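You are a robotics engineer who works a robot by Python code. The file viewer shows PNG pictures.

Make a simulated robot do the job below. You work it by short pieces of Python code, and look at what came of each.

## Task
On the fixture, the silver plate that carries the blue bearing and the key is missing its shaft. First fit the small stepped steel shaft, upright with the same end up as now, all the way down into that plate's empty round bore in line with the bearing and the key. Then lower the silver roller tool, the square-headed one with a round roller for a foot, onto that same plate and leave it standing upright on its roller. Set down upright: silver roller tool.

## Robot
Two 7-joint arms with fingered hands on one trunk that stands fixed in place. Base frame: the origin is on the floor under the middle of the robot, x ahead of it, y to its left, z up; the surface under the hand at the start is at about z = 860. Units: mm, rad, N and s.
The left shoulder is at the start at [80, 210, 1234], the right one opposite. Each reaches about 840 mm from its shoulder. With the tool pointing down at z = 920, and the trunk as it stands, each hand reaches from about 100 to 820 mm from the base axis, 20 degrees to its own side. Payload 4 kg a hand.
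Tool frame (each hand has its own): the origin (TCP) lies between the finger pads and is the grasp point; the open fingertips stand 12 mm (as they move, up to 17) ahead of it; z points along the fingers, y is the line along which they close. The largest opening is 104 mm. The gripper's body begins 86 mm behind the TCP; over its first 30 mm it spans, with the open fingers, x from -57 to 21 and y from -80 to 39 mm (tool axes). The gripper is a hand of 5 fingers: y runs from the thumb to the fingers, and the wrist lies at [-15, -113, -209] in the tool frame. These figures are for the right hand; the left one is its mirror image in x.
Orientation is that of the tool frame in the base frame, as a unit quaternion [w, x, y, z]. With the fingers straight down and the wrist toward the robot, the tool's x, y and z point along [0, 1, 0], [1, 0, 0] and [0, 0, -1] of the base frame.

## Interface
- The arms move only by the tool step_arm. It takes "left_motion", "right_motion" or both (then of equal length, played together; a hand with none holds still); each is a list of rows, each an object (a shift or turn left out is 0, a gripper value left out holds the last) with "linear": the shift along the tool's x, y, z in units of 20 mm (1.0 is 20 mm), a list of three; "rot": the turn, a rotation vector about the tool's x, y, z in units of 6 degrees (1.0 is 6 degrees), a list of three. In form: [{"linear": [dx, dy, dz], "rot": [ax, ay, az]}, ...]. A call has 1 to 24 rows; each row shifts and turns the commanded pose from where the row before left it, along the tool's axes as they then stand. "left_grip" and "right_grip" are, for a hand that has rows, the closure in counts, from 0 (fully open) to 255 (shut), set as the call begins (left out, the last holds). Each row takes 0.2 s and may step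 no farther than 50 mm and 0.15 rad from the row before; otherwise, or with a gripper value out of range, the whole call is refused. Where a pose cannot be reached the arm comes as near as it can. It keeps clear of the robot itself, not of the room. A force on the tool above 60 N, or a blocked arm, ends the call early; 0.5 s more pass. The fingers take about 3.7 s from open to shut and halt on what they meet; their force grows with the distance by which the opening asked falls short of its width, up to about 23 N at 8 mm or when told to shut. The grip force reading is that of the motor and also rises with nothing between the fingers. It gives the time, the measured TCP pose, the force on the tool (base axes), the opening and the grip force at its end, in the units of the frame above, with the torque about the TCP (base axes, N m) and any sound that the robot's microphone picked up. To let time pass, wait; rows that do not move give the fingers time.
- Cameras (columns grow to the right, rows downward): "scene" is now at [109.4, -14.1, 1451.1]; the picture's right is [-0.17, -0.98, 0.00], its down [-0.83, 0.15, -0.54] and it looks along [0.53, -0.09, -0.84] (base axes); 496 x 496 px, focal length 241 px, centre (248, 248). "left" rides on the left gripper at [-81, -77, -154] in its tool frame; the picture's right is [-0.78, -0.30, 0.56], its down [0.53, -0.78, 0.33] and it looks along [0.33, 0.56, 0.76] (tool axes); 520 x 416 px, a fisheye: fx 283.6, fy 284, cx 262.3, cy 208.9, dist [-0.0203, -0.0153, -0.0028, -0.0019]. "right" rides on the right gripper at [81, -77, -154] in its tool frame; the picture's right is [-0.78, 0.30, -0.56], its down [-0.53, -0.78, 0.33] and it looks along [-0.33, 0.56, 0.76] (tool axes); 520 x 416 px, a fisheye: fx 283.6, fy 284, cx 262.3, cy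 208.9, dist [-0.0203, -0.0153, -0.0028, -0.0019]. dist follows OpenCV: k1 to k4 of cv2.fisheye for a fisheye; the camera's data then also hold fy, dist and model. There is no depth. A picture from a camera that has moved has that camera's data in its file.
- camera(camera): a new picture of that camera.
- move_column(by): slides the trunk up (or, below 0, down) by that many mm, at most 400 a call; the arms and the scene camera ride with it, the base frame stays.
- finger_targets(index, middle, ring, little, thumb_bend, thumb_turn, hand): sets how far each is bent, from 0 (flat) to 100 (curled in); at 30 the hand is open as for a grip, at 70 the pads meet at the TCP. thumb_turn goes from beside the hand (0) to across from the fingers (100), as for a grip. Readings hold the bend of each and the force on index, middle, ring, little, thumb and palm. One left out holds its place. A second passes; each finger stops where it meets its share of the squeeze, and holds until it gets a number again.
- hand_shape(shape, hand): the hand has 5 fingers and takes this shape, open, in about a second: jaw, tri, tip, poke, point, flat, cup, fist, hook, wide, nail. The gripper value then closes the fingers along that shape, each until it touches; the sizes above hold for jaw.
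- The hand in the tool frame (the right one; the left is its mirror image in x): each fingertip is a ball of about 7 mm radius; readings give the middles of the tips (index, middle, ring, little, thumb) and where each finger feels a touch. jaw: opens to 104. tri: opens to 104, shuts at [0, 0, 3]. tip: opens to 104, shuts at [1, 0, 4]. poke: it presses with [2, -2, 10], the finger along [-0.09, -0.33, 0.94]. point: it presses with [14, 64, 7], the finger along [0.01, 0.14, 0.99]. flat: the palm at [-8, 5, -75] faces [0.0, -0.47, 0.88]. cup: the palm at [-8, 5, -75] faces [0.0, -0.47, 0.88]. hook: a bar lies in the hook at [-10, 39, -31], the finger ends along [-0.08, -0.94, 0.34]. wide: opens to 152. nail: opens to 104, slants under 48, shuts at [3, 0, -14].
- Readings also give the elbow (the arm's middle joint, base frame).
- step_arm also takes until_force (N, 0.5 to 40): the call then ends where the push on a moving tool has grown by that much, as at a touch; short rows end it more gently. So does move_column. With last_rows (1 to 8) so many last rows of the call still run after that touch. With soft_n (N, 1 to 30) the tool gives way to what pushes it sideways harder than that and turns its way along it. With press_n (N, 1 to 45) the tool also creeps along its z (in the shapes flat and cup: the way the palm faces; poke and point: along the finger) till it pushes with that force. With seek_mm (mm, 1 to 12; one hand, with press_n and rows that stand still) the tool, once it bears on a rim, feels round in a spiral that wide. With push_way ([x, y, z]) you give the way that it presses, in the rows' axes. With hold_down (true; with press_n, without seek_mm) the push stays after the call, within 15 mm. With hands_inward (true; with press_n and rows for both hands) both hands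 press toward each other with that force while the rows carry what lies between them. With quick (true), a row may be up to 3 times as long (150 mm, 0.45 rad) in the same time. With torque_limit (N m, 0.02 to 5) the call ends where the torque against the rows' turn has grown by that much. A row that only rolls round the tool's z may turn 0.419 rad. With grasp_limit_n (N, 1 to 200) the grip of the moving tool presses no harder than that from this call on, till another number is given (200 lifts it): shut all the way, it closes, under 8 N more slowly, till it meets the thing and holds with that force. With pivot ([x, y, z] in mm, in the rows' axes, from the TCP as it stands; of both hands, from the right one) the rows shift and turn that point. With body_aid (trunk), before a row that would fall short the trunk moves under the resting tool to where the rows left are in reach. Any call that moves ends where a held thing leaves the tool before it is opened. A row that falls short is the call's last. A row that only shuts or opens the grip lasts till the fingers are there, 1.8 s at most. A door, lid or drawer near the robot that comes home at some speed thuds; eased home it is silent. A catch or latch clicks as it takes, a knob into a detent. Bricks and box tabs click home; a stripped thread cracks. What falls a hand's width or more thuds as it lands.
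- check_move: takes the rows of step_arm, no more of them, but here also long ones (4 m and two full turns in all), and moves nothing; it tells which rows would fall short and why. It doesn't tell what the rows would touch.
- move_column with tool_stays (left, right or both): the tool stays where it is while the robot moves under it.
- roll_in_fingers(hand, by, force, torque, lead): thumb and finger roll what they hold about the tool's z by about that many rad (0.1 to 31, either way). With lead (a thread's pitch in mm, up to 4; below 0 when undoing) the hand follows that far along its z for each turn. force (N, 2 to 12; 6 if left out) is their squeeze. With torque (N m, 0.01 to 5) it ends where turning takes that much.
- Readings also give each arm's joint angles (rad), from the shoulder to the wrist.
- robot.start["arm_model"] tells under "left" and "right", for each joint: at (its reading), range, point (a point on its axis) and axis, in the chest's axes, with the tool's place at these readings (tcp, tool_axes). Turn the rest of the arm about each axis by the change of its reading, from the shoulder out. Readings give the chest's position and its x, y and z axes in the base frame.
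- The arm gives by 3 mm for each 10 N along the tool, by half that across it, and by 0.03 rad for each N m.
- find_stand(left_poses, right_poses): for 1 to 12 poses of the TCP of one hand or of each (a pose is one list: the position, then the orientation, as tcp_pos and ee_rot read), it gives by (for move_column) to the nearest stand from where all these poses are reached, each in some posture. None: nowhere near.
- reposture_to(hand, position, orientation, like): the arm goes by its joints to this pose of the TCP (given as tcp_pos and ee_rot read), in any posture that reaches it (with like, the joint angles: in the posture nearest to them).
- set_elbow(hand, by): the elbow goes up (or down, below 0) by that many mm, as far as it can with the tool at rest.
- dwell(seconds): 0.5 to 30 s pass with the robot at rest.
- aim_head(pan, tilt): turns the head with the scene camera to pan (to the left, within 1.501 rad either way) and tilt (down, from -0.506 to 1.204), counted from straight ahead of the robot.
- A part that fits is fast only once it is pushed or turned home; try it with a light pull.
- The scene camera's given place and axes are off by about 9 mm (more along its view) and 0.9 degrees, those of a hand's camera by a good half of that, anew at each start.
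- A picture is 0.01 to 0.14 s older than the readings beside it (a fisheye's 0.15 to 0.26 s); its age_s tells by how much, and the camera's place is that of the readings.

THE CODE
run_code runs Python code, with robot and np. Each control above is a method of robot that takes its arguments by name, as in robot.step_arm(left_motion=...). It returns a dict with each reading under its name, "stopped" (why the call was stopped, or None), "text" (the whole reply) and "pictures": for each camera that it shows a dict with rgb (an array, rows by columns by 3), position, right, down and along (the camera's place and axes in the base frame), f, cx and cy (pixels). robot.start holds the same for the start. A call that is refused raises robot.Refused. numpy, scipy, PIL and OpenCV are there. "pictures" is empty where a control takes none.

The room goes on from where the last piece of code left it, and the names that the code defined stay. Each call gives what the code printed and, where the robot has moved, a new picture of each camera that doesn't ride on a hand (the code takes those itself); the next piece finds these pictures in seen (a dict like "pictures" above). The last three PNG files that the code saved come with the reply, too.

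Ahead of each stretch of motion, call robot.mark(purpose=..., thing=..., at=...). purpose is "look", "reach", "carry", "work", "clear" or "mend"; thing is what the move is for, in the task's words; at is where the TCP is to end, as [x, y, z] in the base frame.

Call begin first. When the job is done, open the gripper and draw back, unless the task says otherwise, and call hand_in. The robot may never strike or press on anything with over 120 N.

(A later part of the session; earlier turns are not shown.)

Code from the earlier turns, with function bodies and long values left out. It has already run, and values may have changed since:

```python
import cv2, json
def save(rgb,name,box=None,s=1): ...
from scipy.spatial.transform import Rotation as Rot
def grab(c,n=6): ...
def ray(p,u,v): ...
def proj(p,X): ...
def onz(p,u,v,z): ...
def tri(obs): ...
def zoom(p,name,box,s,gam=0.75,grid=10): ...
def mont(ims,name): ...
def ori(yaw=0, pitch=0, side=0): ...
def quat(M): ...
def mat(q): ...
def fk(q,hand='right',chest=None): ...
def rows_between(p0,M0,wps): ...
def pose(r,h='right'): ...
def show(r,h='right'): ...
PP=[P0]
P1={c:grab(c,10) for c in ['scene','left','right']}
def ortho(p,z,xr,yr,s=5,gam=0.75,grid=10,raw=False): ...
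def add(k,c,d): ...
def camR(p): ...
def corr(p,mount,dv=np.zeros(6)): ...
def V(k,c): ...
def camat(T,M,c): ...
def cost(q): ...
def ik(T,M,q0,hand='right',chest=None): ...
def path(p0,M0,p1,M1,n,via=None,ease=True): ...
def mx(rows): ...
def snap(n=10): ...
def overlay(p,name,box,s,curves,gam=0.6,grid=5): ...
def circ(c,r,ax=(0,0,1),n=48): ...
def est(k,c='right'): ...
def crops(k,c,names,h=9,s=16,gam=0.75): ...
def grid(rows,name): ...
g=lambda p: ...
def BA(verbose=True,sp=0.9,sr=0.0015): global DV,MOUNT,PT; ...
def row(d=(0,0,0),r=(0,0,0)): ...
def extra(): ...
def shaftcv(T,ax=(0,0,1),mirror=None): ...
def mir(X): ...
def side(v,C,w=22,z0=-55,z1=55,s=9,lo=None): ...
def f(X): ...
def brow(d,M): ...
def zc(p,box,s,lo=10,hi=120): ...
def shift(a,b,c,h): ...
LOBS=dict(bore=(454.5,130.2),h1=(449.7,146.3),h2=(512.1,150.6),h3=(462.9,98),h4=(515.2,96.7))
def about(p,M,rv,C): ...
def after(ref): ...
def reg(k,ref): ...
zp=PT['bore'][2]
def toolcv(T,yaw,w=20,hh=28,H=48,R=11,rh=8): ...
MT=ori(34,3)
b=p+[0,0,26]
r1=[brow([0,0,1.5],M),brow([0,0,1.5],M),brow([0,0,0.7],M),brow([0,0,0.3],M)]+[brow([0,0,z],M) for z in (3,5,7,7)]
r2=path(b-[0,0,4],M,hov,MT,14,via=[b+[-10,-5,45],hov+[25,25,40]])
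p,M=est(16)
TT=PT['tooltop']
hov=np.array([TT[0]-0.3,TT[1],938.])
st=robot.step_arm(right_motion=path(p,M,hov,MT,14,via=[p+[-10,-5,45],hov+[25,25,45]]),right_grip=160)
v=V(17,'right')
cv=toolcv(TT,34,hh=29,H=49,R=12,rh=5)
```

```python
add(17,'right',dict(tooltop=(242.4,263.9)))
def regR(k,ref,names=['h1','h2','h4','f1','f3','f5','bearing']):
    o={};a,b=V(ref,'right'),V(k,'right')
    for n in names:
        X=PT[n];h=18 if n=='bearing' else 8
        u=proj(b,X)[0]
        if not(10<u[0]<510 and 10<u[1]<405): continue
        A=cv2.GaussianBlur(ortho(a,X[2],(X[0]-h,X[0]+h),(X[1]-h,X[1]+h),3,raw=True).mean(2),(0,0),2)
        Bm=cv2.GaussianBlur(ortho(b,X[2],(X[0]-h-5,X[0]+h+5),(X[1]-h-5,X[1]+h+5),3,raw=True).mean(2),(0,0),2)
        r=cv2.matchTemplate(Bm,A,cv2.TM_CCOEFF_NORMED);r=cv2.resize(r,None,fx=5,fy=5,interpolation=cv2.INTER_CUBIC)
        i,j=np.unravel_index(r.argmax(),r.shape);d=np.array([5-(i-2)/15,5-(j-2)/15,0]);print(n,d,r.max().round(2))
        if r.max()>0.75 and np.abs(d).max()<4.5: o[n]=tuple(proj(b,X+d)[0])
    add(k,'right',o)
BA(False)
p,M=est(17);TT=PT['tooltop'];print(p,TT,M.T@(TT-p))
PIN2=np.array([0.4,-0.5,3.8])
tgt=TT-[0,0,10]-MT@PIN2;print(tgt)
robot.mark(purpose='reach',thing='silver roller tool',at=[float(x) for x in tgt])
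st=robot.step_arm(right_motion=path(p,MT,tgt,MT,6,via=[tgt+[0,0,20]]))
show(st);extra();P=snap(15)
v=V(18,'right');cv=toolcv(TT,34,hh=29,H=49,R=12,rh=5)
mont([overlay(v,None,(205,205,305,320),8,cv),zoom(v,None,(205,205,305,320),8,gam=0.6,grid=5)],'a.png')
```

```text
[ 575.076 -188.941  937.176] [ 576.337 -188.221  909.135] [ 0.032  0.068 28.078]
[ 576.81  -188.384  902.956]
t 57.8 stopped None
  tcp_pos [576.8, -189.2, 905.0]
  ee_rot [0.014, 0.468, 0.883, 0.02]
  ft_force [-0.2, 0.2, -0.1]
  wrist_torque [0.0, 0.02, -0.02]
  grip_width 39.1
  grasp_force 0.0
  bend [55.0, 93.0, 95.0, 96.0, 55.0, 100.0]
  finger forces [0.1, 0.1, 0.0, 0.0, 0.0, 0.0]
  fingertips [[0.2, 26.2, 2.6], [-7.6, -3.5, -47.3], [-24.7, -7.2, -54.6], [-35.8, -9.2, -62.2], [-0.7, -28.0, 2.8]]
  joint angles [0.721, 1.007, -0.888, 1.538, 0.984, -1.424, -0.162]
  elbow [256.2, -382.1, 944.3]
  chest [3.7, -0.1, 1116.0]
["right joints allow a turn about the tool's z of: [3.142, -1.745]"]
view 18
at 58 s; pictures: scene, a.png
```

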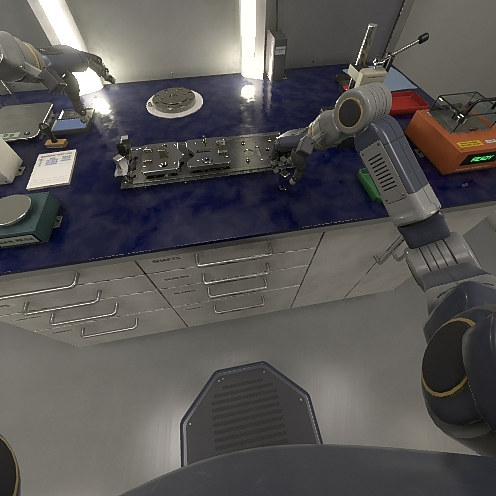

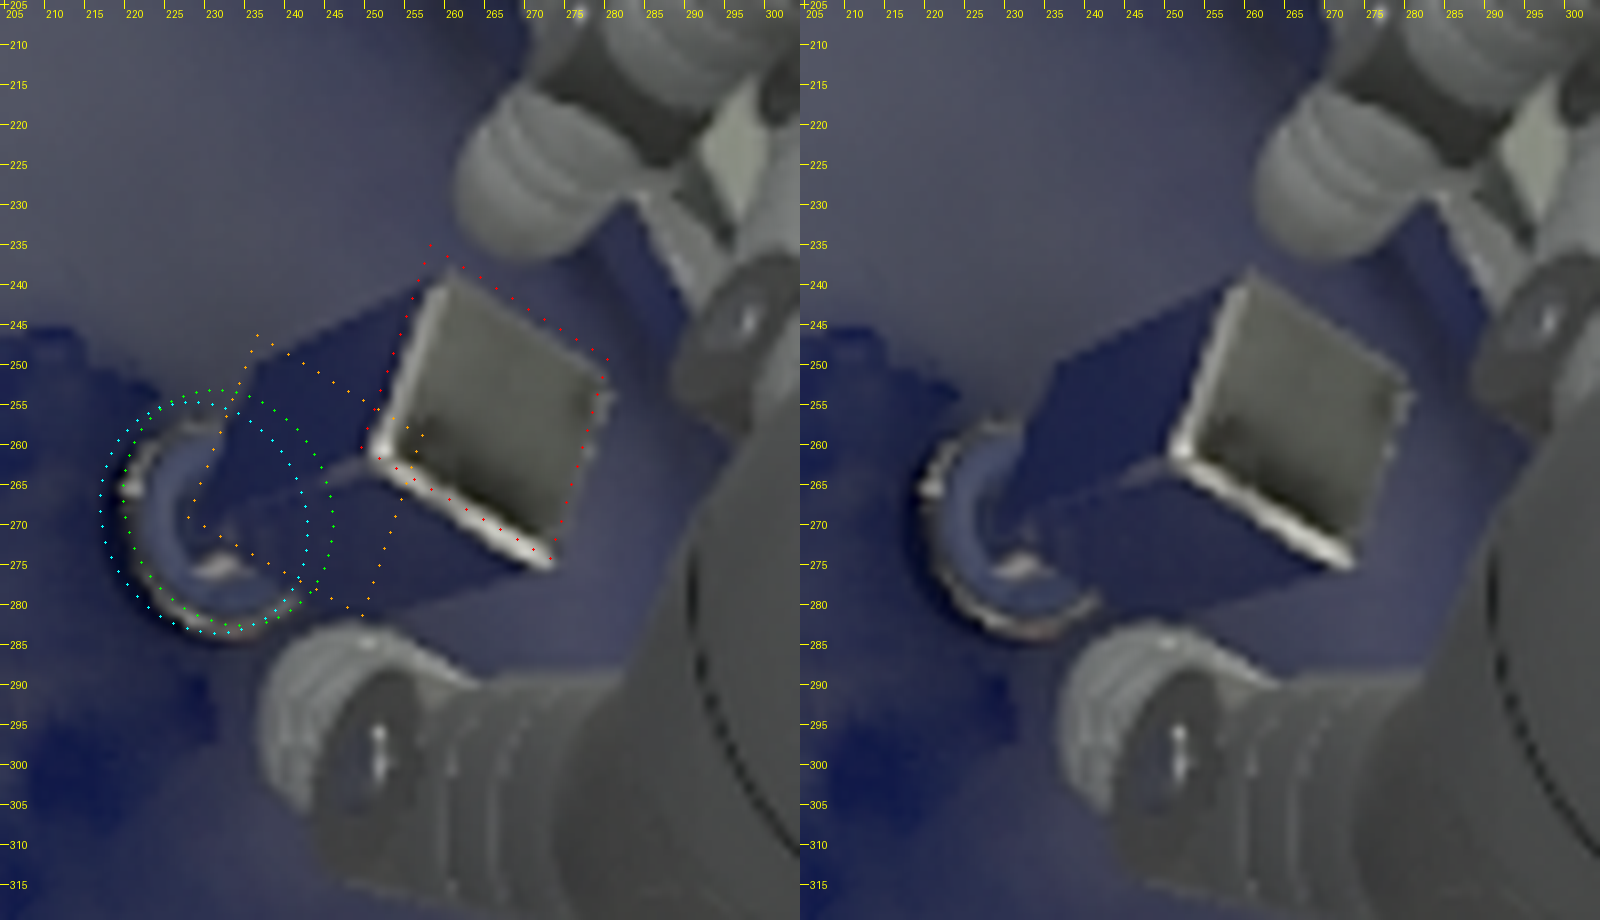

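```python
add(18,'right',dict(tooltop=(266.3,257.0)));BA(False)
p,M=est(18);TT=PT['tooltop'];o=M.T@(TT-[0,0,10]-p)-PIN2;print(p,TT,o)
o=np.clip(o,-2,2);o[2]=0
robot.mark(purpose='reach',thing='silver roller tool',at=[float(x) for x in p+M@o])
st=robot.step_arm(right_motion=[row(o)]+[row()]*5,right_grip=255,grasp_limit_n=7.5)
show(st);extra();P=snap(15)
mont([zoom(PP[k]['right'],None,(205,205,305,320),8,gam=0.6,grid=5) for k in (18,19)],'a.png')
PG=p+M@o
```

```text
[ 576.907 -188.068  904.893] [ 576.588 -188.633  908.684] [-0.664 -0.387  2.373]
t 60.4 stopped None
  tcp_pos [578.9, -189.3, 906.3]
  ee_rot [0.014, 0.468, 0.883, 0.02]
  ft_force [0.3, -0.1, 0.4]
  wrist_torque [0.03, 0.0, 0.02]
  grip_width 14.6
  grasp_force 7.7
  bend [65.0, 100.0, 100.0, 100.0, 63.0, 100.0]
  finger forces [6.7, 0.0, 0.0, 0.0, 6.6, 0.1]
  fingertips [[0.9, 13.0, 4.6], [-7.7, -2.8, -58.3], [-25.4, -4.6, -64.9], [-36.9, -6.1, -69.8], [-0.4, -16.5, 3.0]]
  joint angles [0.717, 1.009, -0.887, 1.534, 0.986, -1.422, -0.162]
  elbow [255.8, -384.5, 944.5]
  chest [3.7, -0.1, 1116.0]
['right_mean force: [0.11, 0.08, -0.03]', 'right_touch: [[1.5, 8.0, 4.7], -, -, -, [0.5, -10.9, 1.7]]', "right joints allow a turn about the tool's z of: [3.142, -1.745]"]
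view 19
at 60 s; pictures: scene, a.png
```

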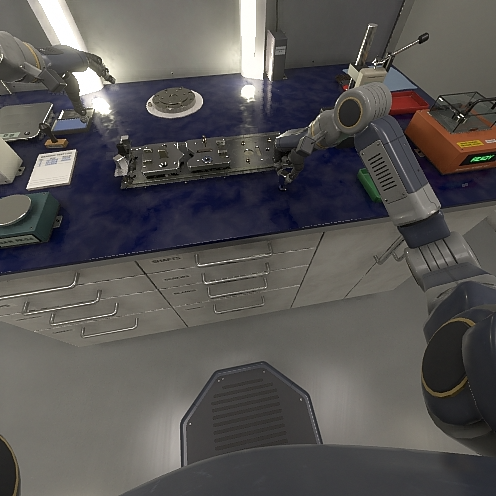

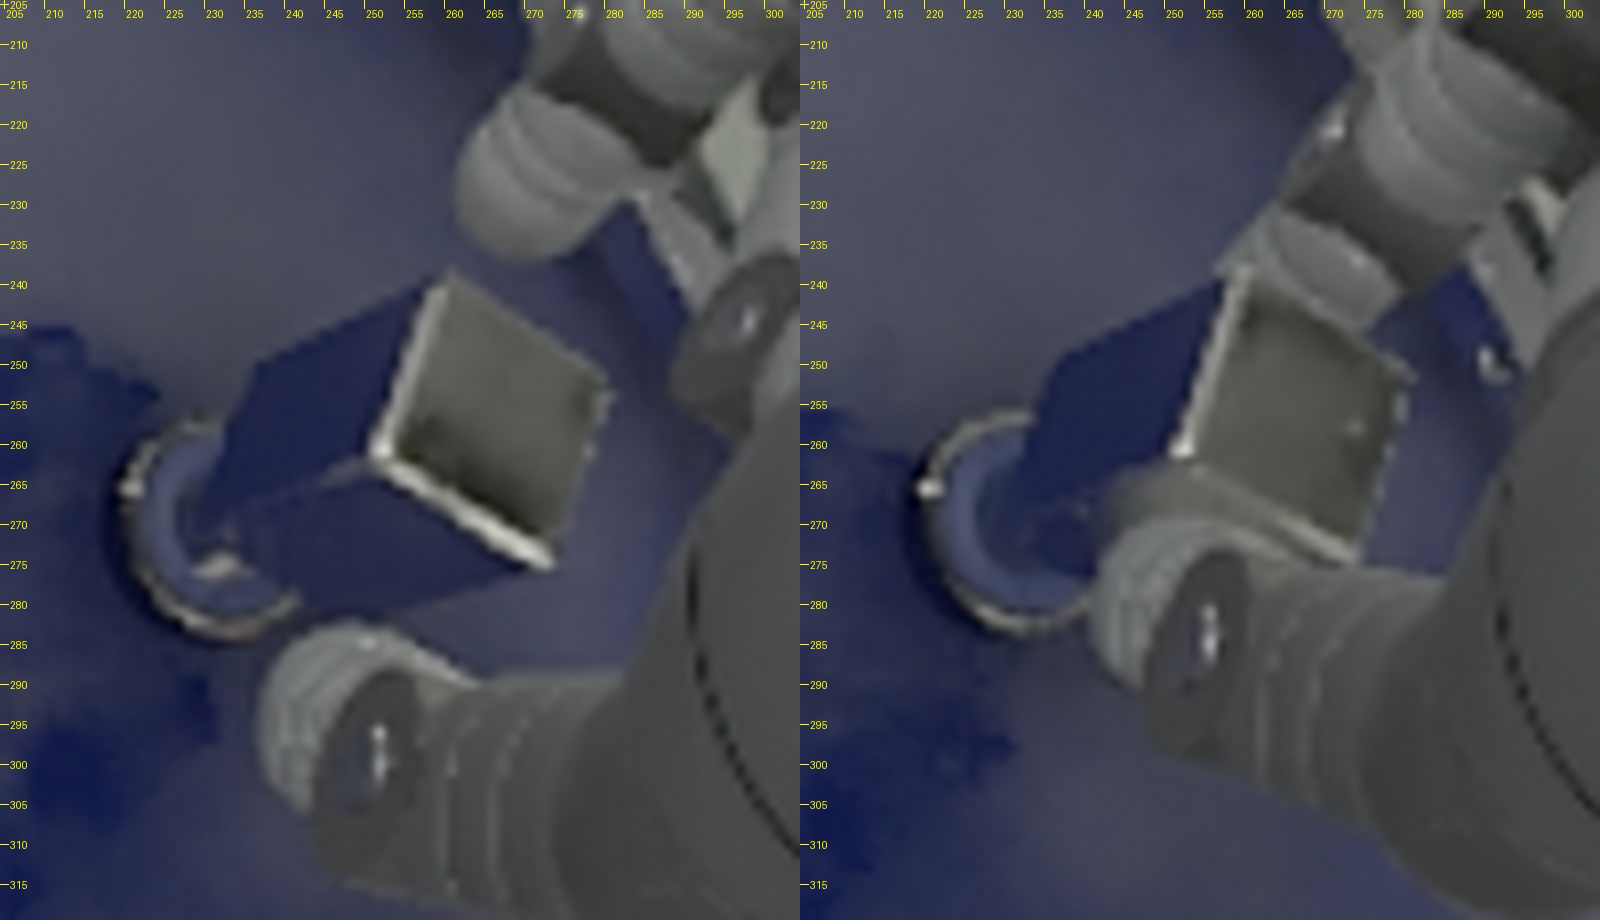

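```python
p=np.array([576.9,-188.6,905.])
SPOT=np.array([729,-40,zp])
tgt=np.array([729.5,-40,956.])
a=p+[0,0,12]
rows=path(p,MT,a,MT,3,ease=False)+path(a,MT,tgt,MT,16,via=[a+[0,0,70],[650,-115,985],tgt+[-3,-3,30]])
print(mx(rows),robot.check_move(right_motion=rows)['text'])
robot.mark(purpose='carry',thing='silver roller tool',at=[729.5,-40,938.5])
st=robot.step_arm(right_motion=rows,grasp_limit_n=10)
show(st);extra();P=snap(15)
regR(20,16);add(20,'left',{n:tuple(np.array(uv)+shift(PP[7]['left'],P['left'],(450,240),40)[0]) for n,uv in LOBS.items()});BA(False)
print(est(20)[0])
mont([zoom(PP[19]['right'],None,(205,205,305,320),7,gam=0.6,grid=5),overlay(V(20,'right'),None,(165,205,305,320),7,[(circ(SPOT,12),'yellow')])],'a.png')
overlay(V(20,'left'),'b.png',(430,40,520,150),9,[(circ(SPOT,12),'yellow')],gam=0.75)
```

```text
(np.float64(24.423527938053503), np.float64(0.0)) every row is in reach
right fingertips at the last pose, as now bent (base frame): [[741.0, -32.0, 952.0], [730.0, -50.0, 1013.0], [737.0, -66.0, 1020.0], [743.0, -76.0, 1025.0], [716.0, -50.0, 951.0]]
t 65.1 stopped None
  tcp_pos [730.3, -41.6, 955.4]
  ee_rot [0.014, 0.468, 0.883, 0.02]
  ft_force [-0.9, -0.3, -0.3]
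  wrist_torque [0.0, 0.0, -0.03]
  grip_width 15.0
  grasp_force 9.6
  bend [66.0, 100.0, 100.0, 100.0, 63.0, 100.0]
  finger forces [9.1, 0.0, 0.0, 0.1, 9.0, 0.1]
  fingertips [[0.5, 12.5, 4.6], [-7.7, -2.8, -58.3], [-24.4, -4.4, -65.7], [-37.3, -5.2, -70.9], [-0.4, -16.5, 3.0]]
  joint angles [0.068, 1.443, -0.833, 0.611, 1.005, -1.168, -0.216]
  elbow [374.8, -247.7, 1064.8]
  chest [4.8, 0.6, 1115.4]
['right_touch: [[0.7, 8.6, 3.7], -, -, -, [0.1, -12.6, 3.5]]', "right joints allow a turn about the tool's z of: [1.396, -0.349]"]
view 20
h1 [ 0.067 -2.533  0.   ] 0.8
h2 [ 0.867 -0.4    0.   ] 0.28
h4 [0.8   5.133 0.   ] 0.25
f1 [-0.8 -1.2  0. ] 0.86
f3 [ 1.133 -1.8    0.   ] 0.49
f5 [-0.8   -1.733  0.   ] 0.74
bearing [-0.133 -5.133  0.   ] 0.48
[729.981 -39.43  955.203]
at 65 s; pictures: scene, a.png, b.png
```

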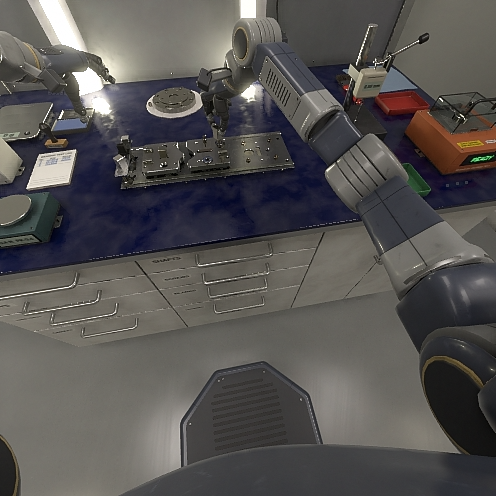

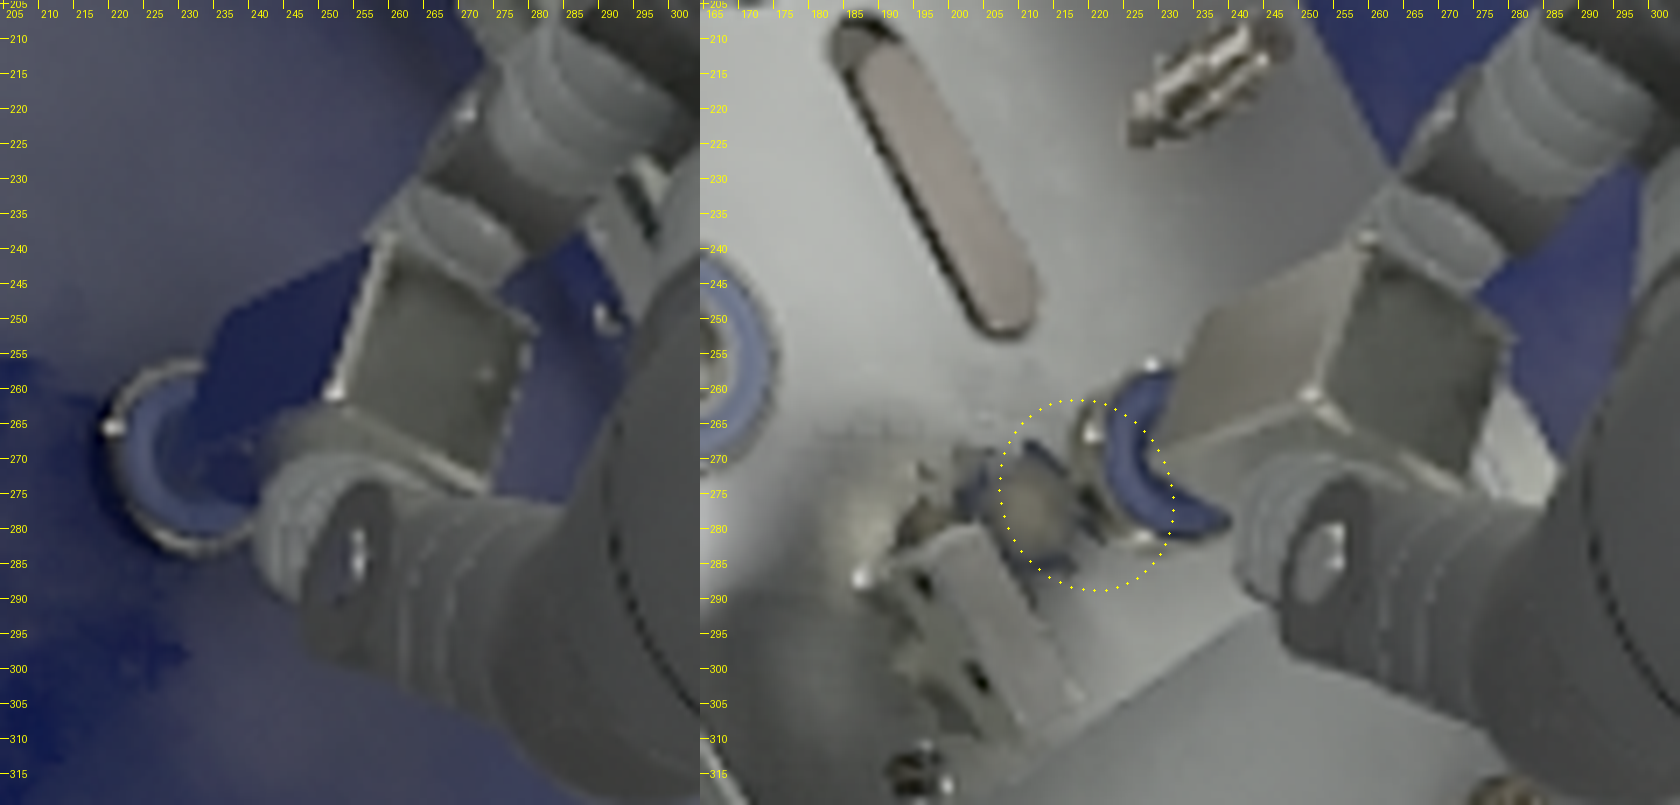

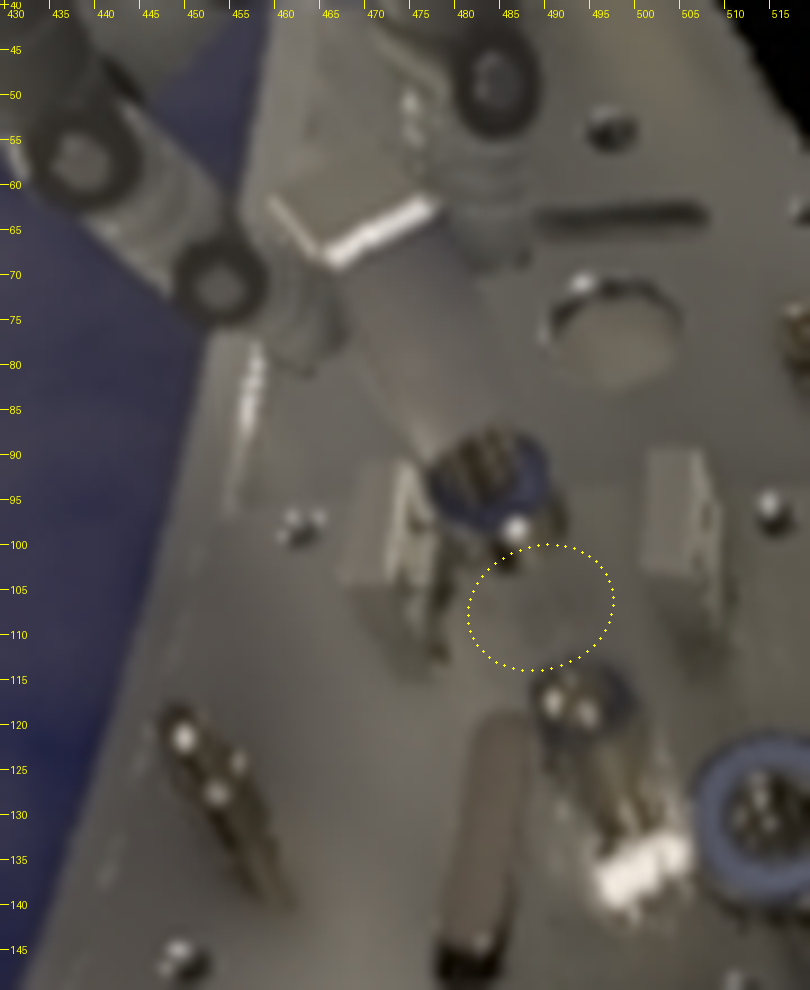

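```python
robot.mark(purpose='carry',thing='silver roller tool',at=[729.5,-40,938.])
rows=[brow([-0.3,-0.3,-2.5],MT),brow([-0.2,-0.3,-4],MT),brow([0,0,-3.5],MT),brow([0,0,-2],MT),brow([0,0,-1.2],MT)]+[brow([0,0,-0.7],MT)]*14
st=robot.step_arm(right_motion=rows,until_force=3)
show(st);extra();P=snap(15)
regR(21,20);add(21,'left',{n:tuple(np.array(uv)+shift(PP[7]['left'],P['left'],(450,240),40)[0]) for n,uv in LOBS.items()});BA(False)
p,M=est(21);print(p)
vr,vl=V(21,'right'),V(21,'left')
T=onz(vr,266.2,257.0,zp+49.5);print(T)
cv=toolcv(T,34,w=19,hh=29,H=49.5,R=12,rh=5)
mont([overlay(vr,None,(195,215,295,310),8,cv),overlay(vl,None,(445,50,520,135),9,cv,gam=0.75)],'a.png')
mont([zoom(vr,None,(195,215,295,310),8),zoom(vl,None,(445,50,520,135),9)],'b.png')
```

```text
t 68.2 stopped stopped in row 13 (right hand): the force on the tool changed by as much as was asked; the commanded pose now lies on the row's line, as far along as the tool got
  tcp_pos [729.5, -41.8, 937.9]
  ee_rot [0.014, 0.468, 0.883, 0.02]
  ft_force [0.2, 0.3, -0.4]
  wrist_torque [-0.01, -0.01, -0.02]
  grip_width 14.1
  grasp_force 10.4
  bend [65.0, 100.0, 100.0, 100.0, 63.0, 100.0]
  finger forces [9.8, 0.0, 0.1, 0.1, 9.8, 0.1]
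  fingertips [[0.5, 12.5, 4.6], [-7.7, -2.8, -58.3], [-24.4, -4.4, -65.7], [-37.3, -5.2, -70.9], [1.1, -17.1, 3.0]]
  joint angles [0.07, 1.41, -0.833, 0.62, 0.995, -1.147, -0.218]
  elbow [373.4, -245.6, 1054.1]
  chest [4.7, 0.6, 1115.4]
['right_touch: [[1.1, 8.5, 3.4], -, -, -, [0.6, -10.4, 2.7]]', "right joints allow a turn about the tool's z of: [1.396, -0.349]", "stopped in row 13 (right hand): the force on the tool changed by as much as was asked; the commanded pose now lies on the row's line, as far along as the tool got"]
view 21
h1 [-2.     0.133  0.   ] 0.83
h2 [-1.2   -0.733  0.   ] 0.94
h4 [-1.2    0.667  0.   ] 0.89
f1 [-1.533  1.8    0.   ] 0.95
f3 [-1.6  1.6  0. ] 0.78
f5 [-1.733  1.867  0.   ] 0.83
bearing [-1.2   -0.067  0.   ] 0.97
[729.751 -40.265 938.96 ]
[730.198 -41.007 941.775]
at 68 s; pictures: scene, a.png, b.png
```

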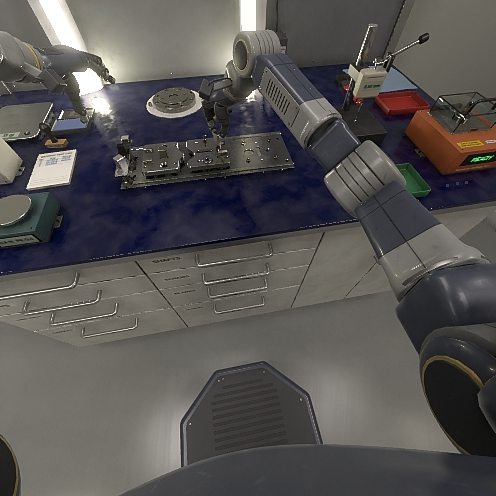

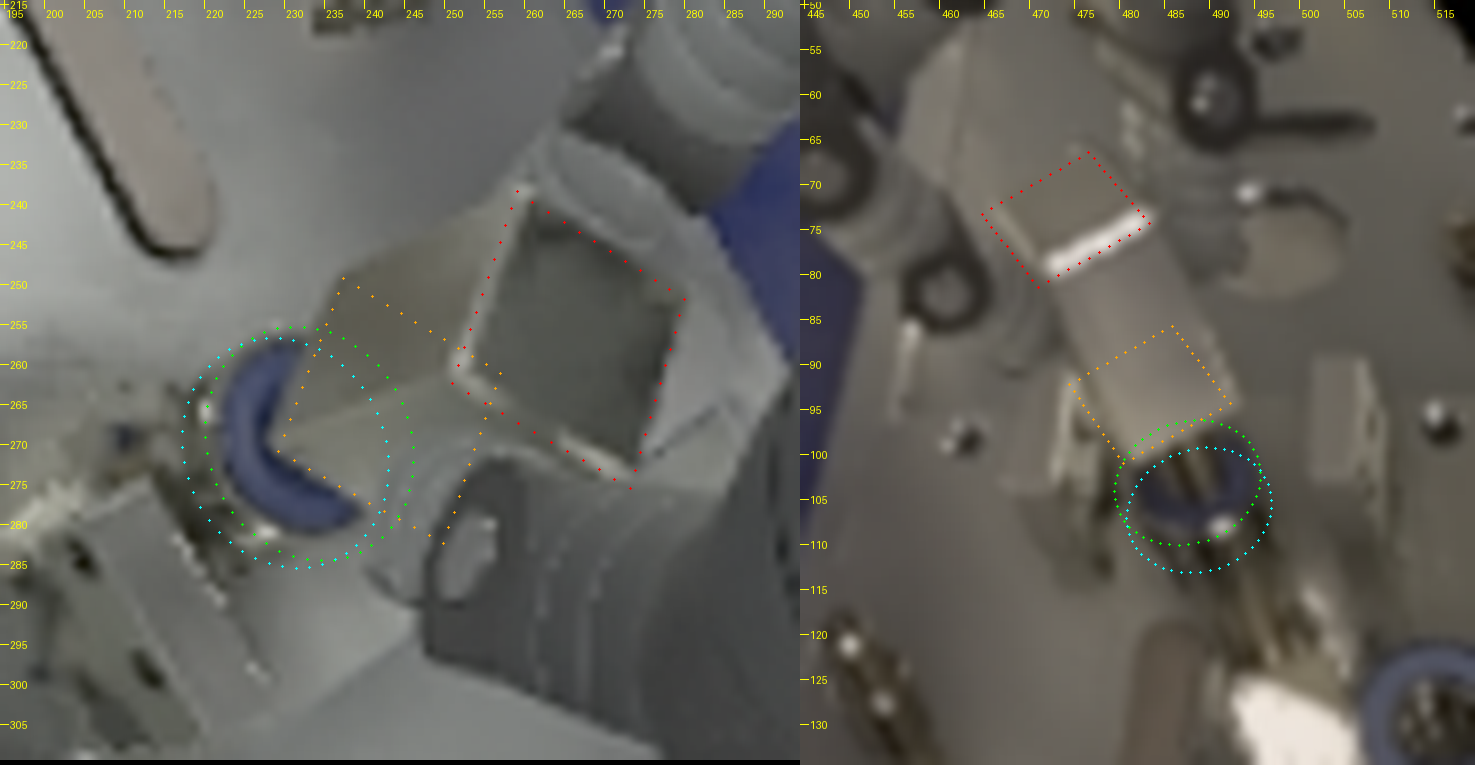

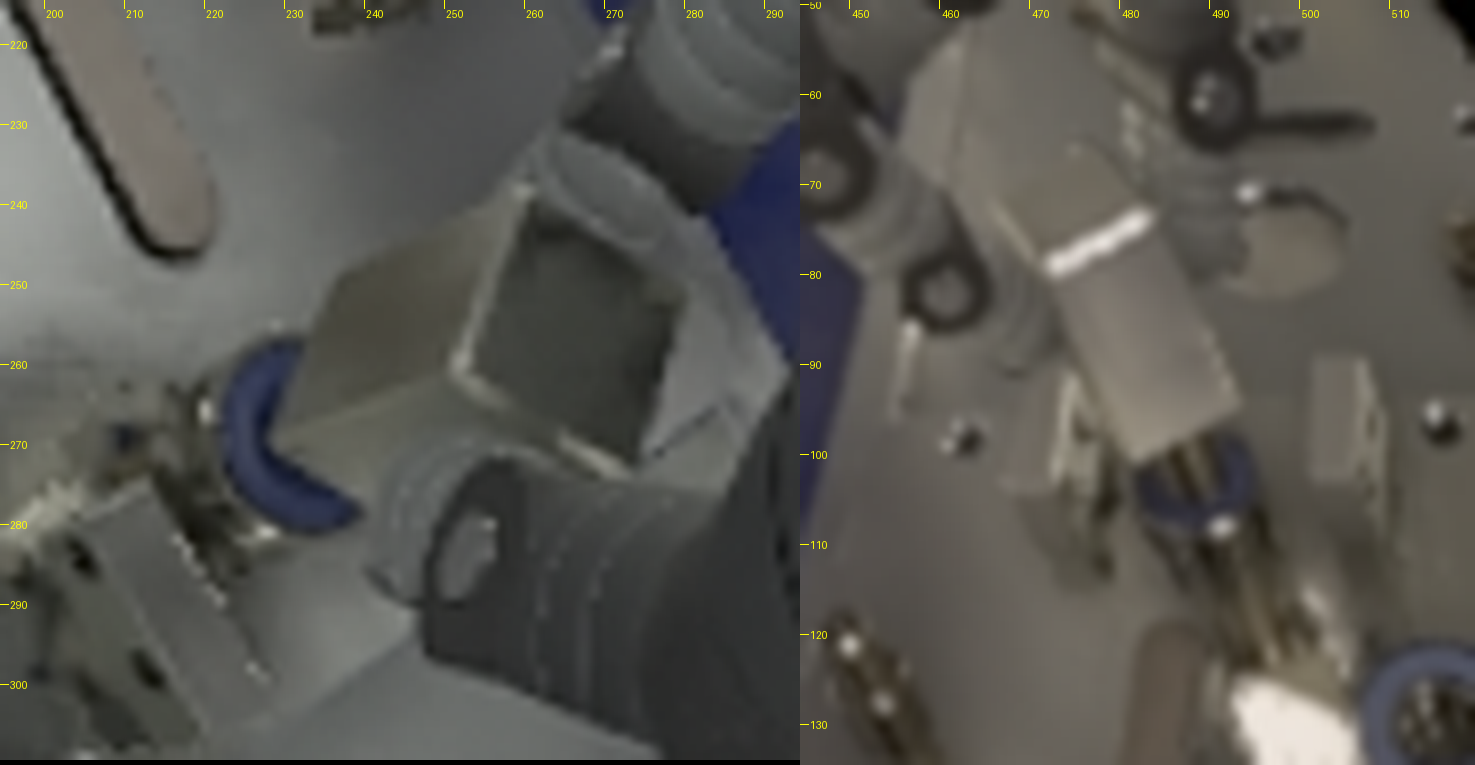

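```python
p,M=est(21)
a=p+[0,0,27.5];end=np.array([665,-115,1020.])
rows=[brow([0,0,-0.5],MT)]+[row()]*4+[brow([0,0,z],MT) for z in (3,6,9,10)]+path(a,MT,end,MT,8,via=[a+[0,0,40]])
print(robot.check_move(right_motion=rows)['text'][:60])
robot.mark(purpose='clear',thing='silver roller tool',at=[float(x) for x in end])
st=robot.step_arm(right_motion=rows,right_grip=0)
show(st);extra();P=snap(15)
save(P['right']['rgb'],'r.png',None,2)
vr,vl=V(22,'right'),V(22,'left')
u,w=proj(vr,[745,-20,910])[0].astype(int)
mont([zoom(vr,None,(u-65,w-55,u+45,w+55),8,grid=5),zoom(vl,None,(430,50,520,160),8,grid=5)],'a.png')
```

```text
every row is in reach
right fingertips at the last pose, as 
t 74.2 stopped None
  tcp_pos [666.0, -115.3, 1021.0]
  ee_rot [0.014, 0.468, 0.883, 0.02]
  ft_force [-0.5, 0.3, 0.1]
  wrist_torque [0.0, 0.02, 0.02]
  grip_width 98.3
  grasp_force 0.1
  bend [30.0, 93.0, 95.0, 96.0, 34.0, 97.0]
  finger forces [0.0, 0.1, 0.1, 0.1, 0.0, 0.0]
  fingertips [[0.0, 58.1, 2.1], [-8.9, -3.6, -47.3], [-24.6, -7.1, -56.0], [-35.6, -8.0, -61.5], [0.0, -59.0, 1.8]]
  joint angles [0.344, 1.422, -0.782, 1.051, 1.049, -1.442, -0.113]
  elbow [352.9, -325.0, 1060.9]
  chest [3.1, 0.9, 1115.8]
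["right joints allow a turn about the tool's z of: [2.094, -0.873]"]
view 22
at 74 s; pictures: scene, r.png, a.png
```

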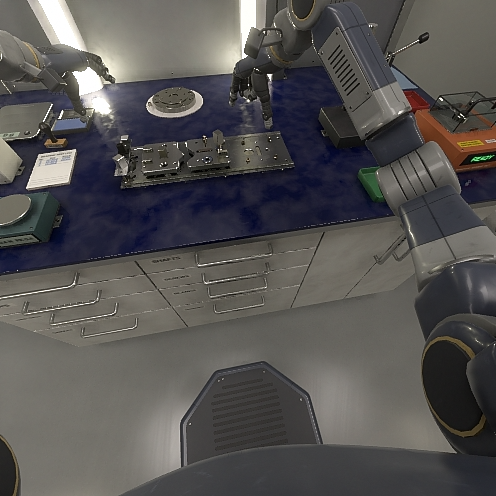

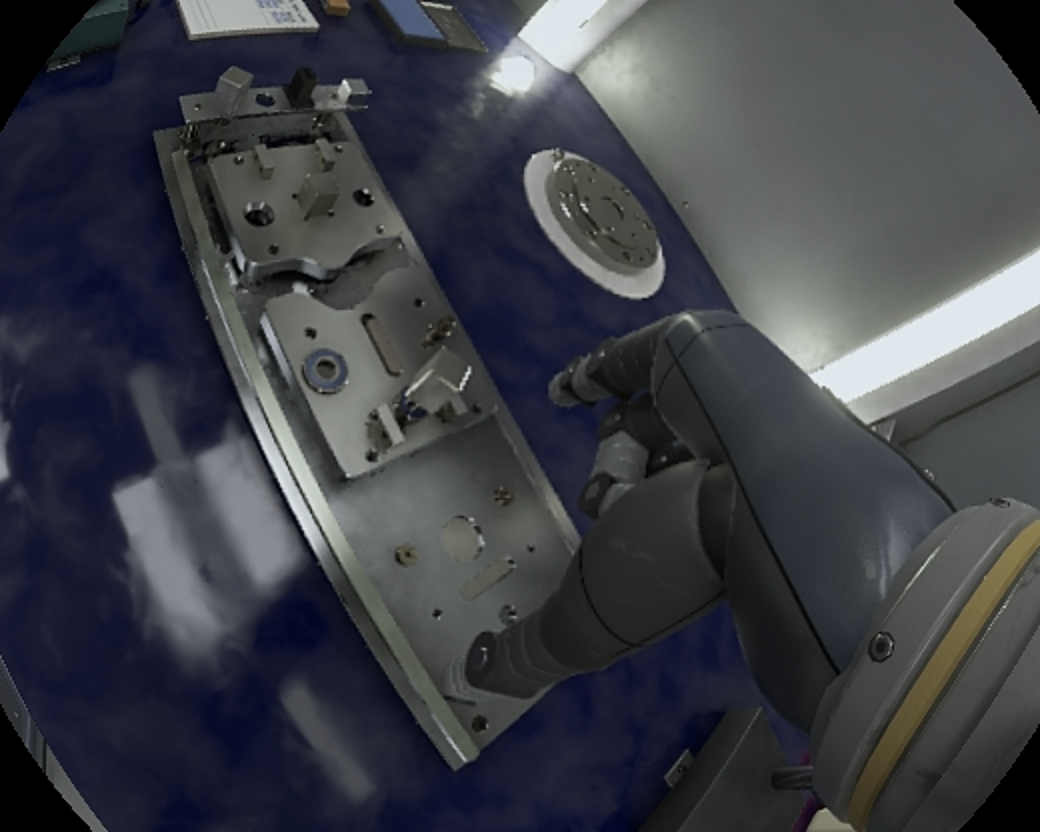

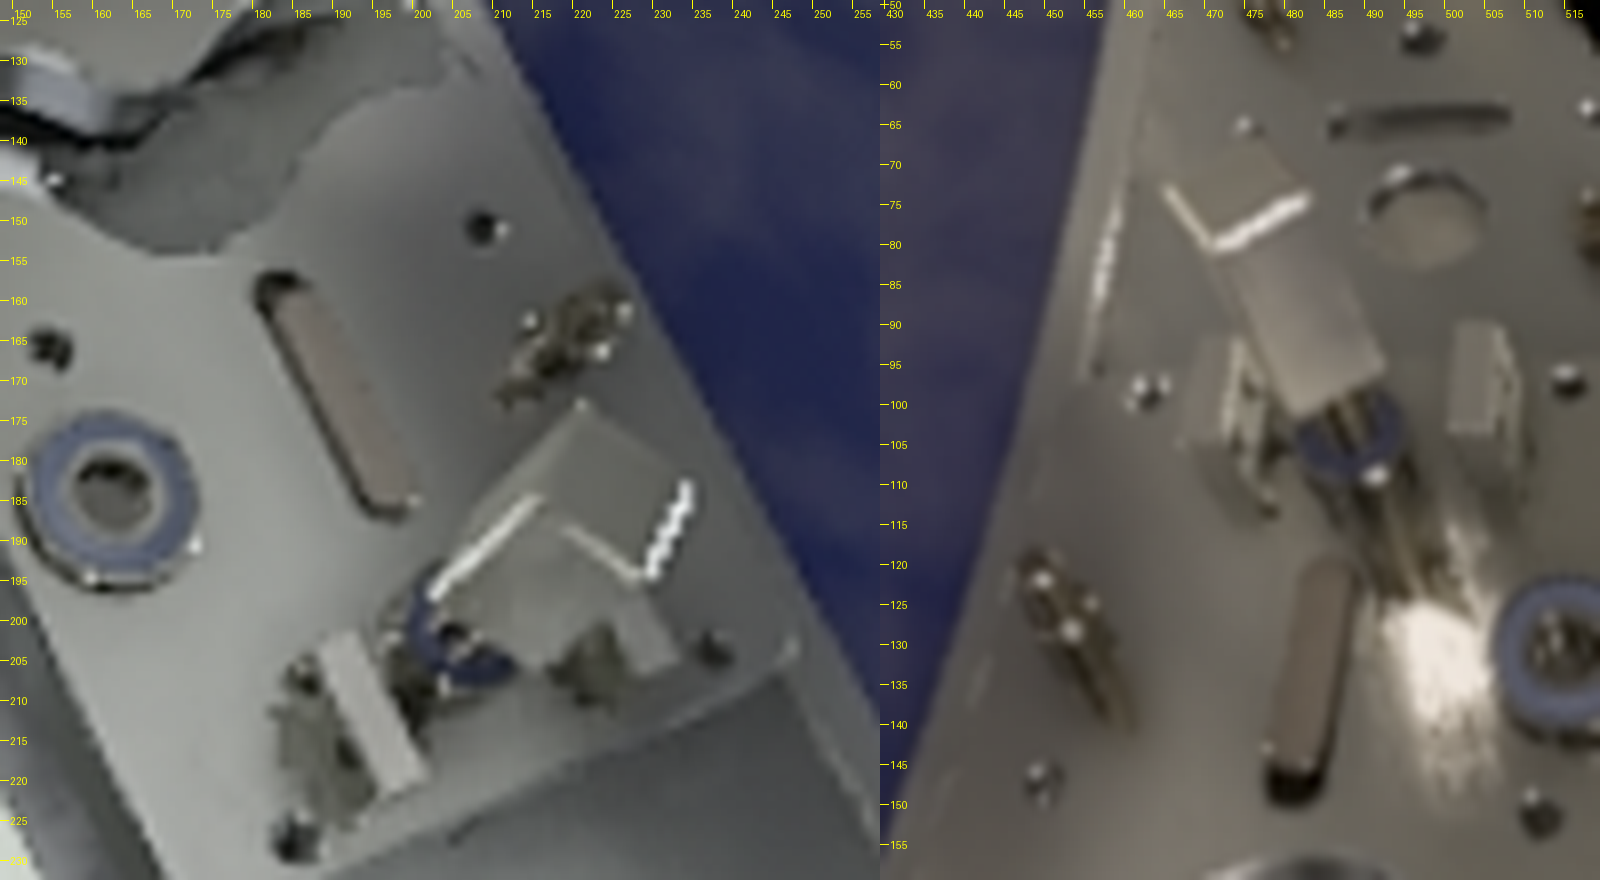

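```python
add(22,'right',dict(h1=(208.8,151),h2=(154.7,166.1),h3=(237.5,204.2),h4=(185.3,227.4),bearing=(162.3,184)))
add(22,'left',{n:tuple(np.array(uv)+shift(PP[7]['left'],PP[22]['left'],(450,240),40)[0]) for n,uv in LOBS.items()});BA(False)
vr,vl=V(22,'right'),V(22,'left');zp=PT['bore'][2]
T,e=tri([(vr,225,183.8),(vl,473.9,74.2)]);print('tool top',T,e,T[2]-zp)
Ts,e=tri([(vr,223.4,160.6),(vl,448.6,120.2)]);print('shaft top',Ts,e,Ts-PT['bore'])
cv=toolcv(np.array([T[0],T[1],zp+49.5]),34,w=19,hh=29,H=49.5,R=12,rh=5)+[(circ(PT['bore']+[0,0,18.5],4,n=20),'red'),(circ(PT['bore'],6,n=20),'yellow')]
mont([overlay(vr,None,(175,140,255,230),9,cv,gam=0.75),overlay(vl,None,(435,55,520,145),9,cv,gam=0.75)],'a.png')
mont([zoom(PP[1]['scene'],None,(0,0,496,350),1.7,grid=100),zoom(PP[22]['scene'],None,(0,0,496,350),1.7,grid=100)],'b.png')
```

```text
tool top [729.2 -39.7 943.5] [0.4, 0.4] 51.374929823558546
shaft top [773.   -2.2 910. ] [0.6, 0.6] [-0.932 -0.472 17.875]
at 74 s; pictures: a.png, b.png
```

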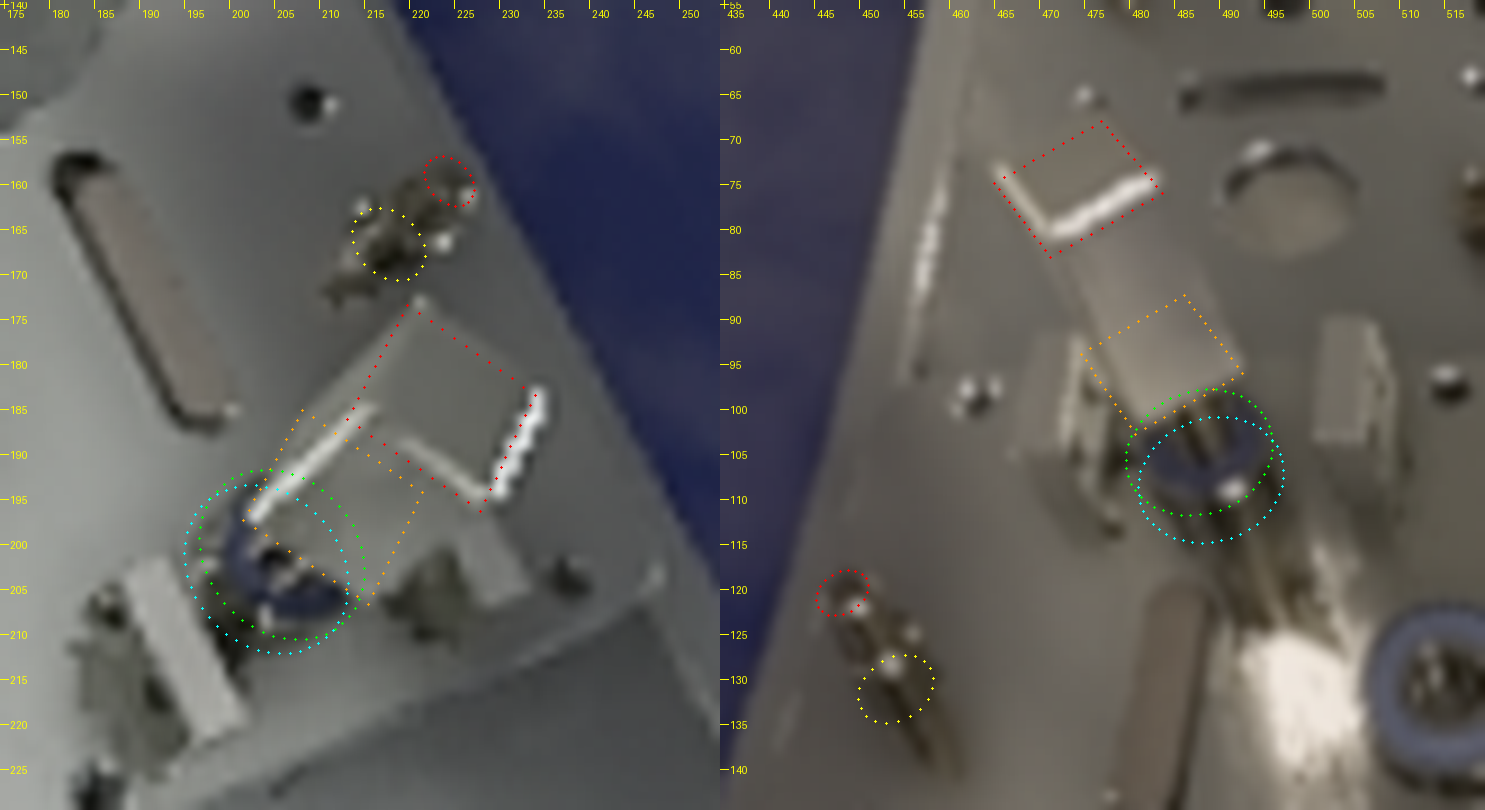

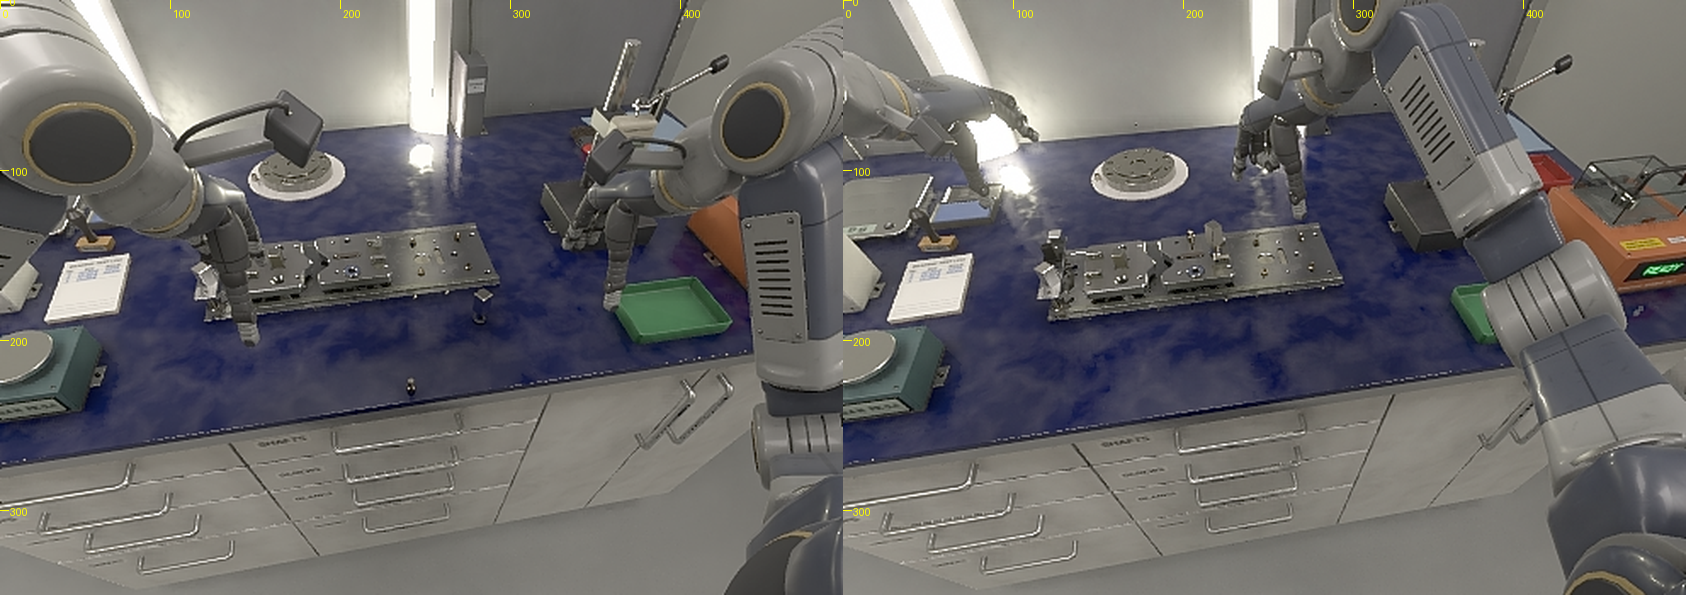

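Request:
hand_in()

```text
Handed in.
```

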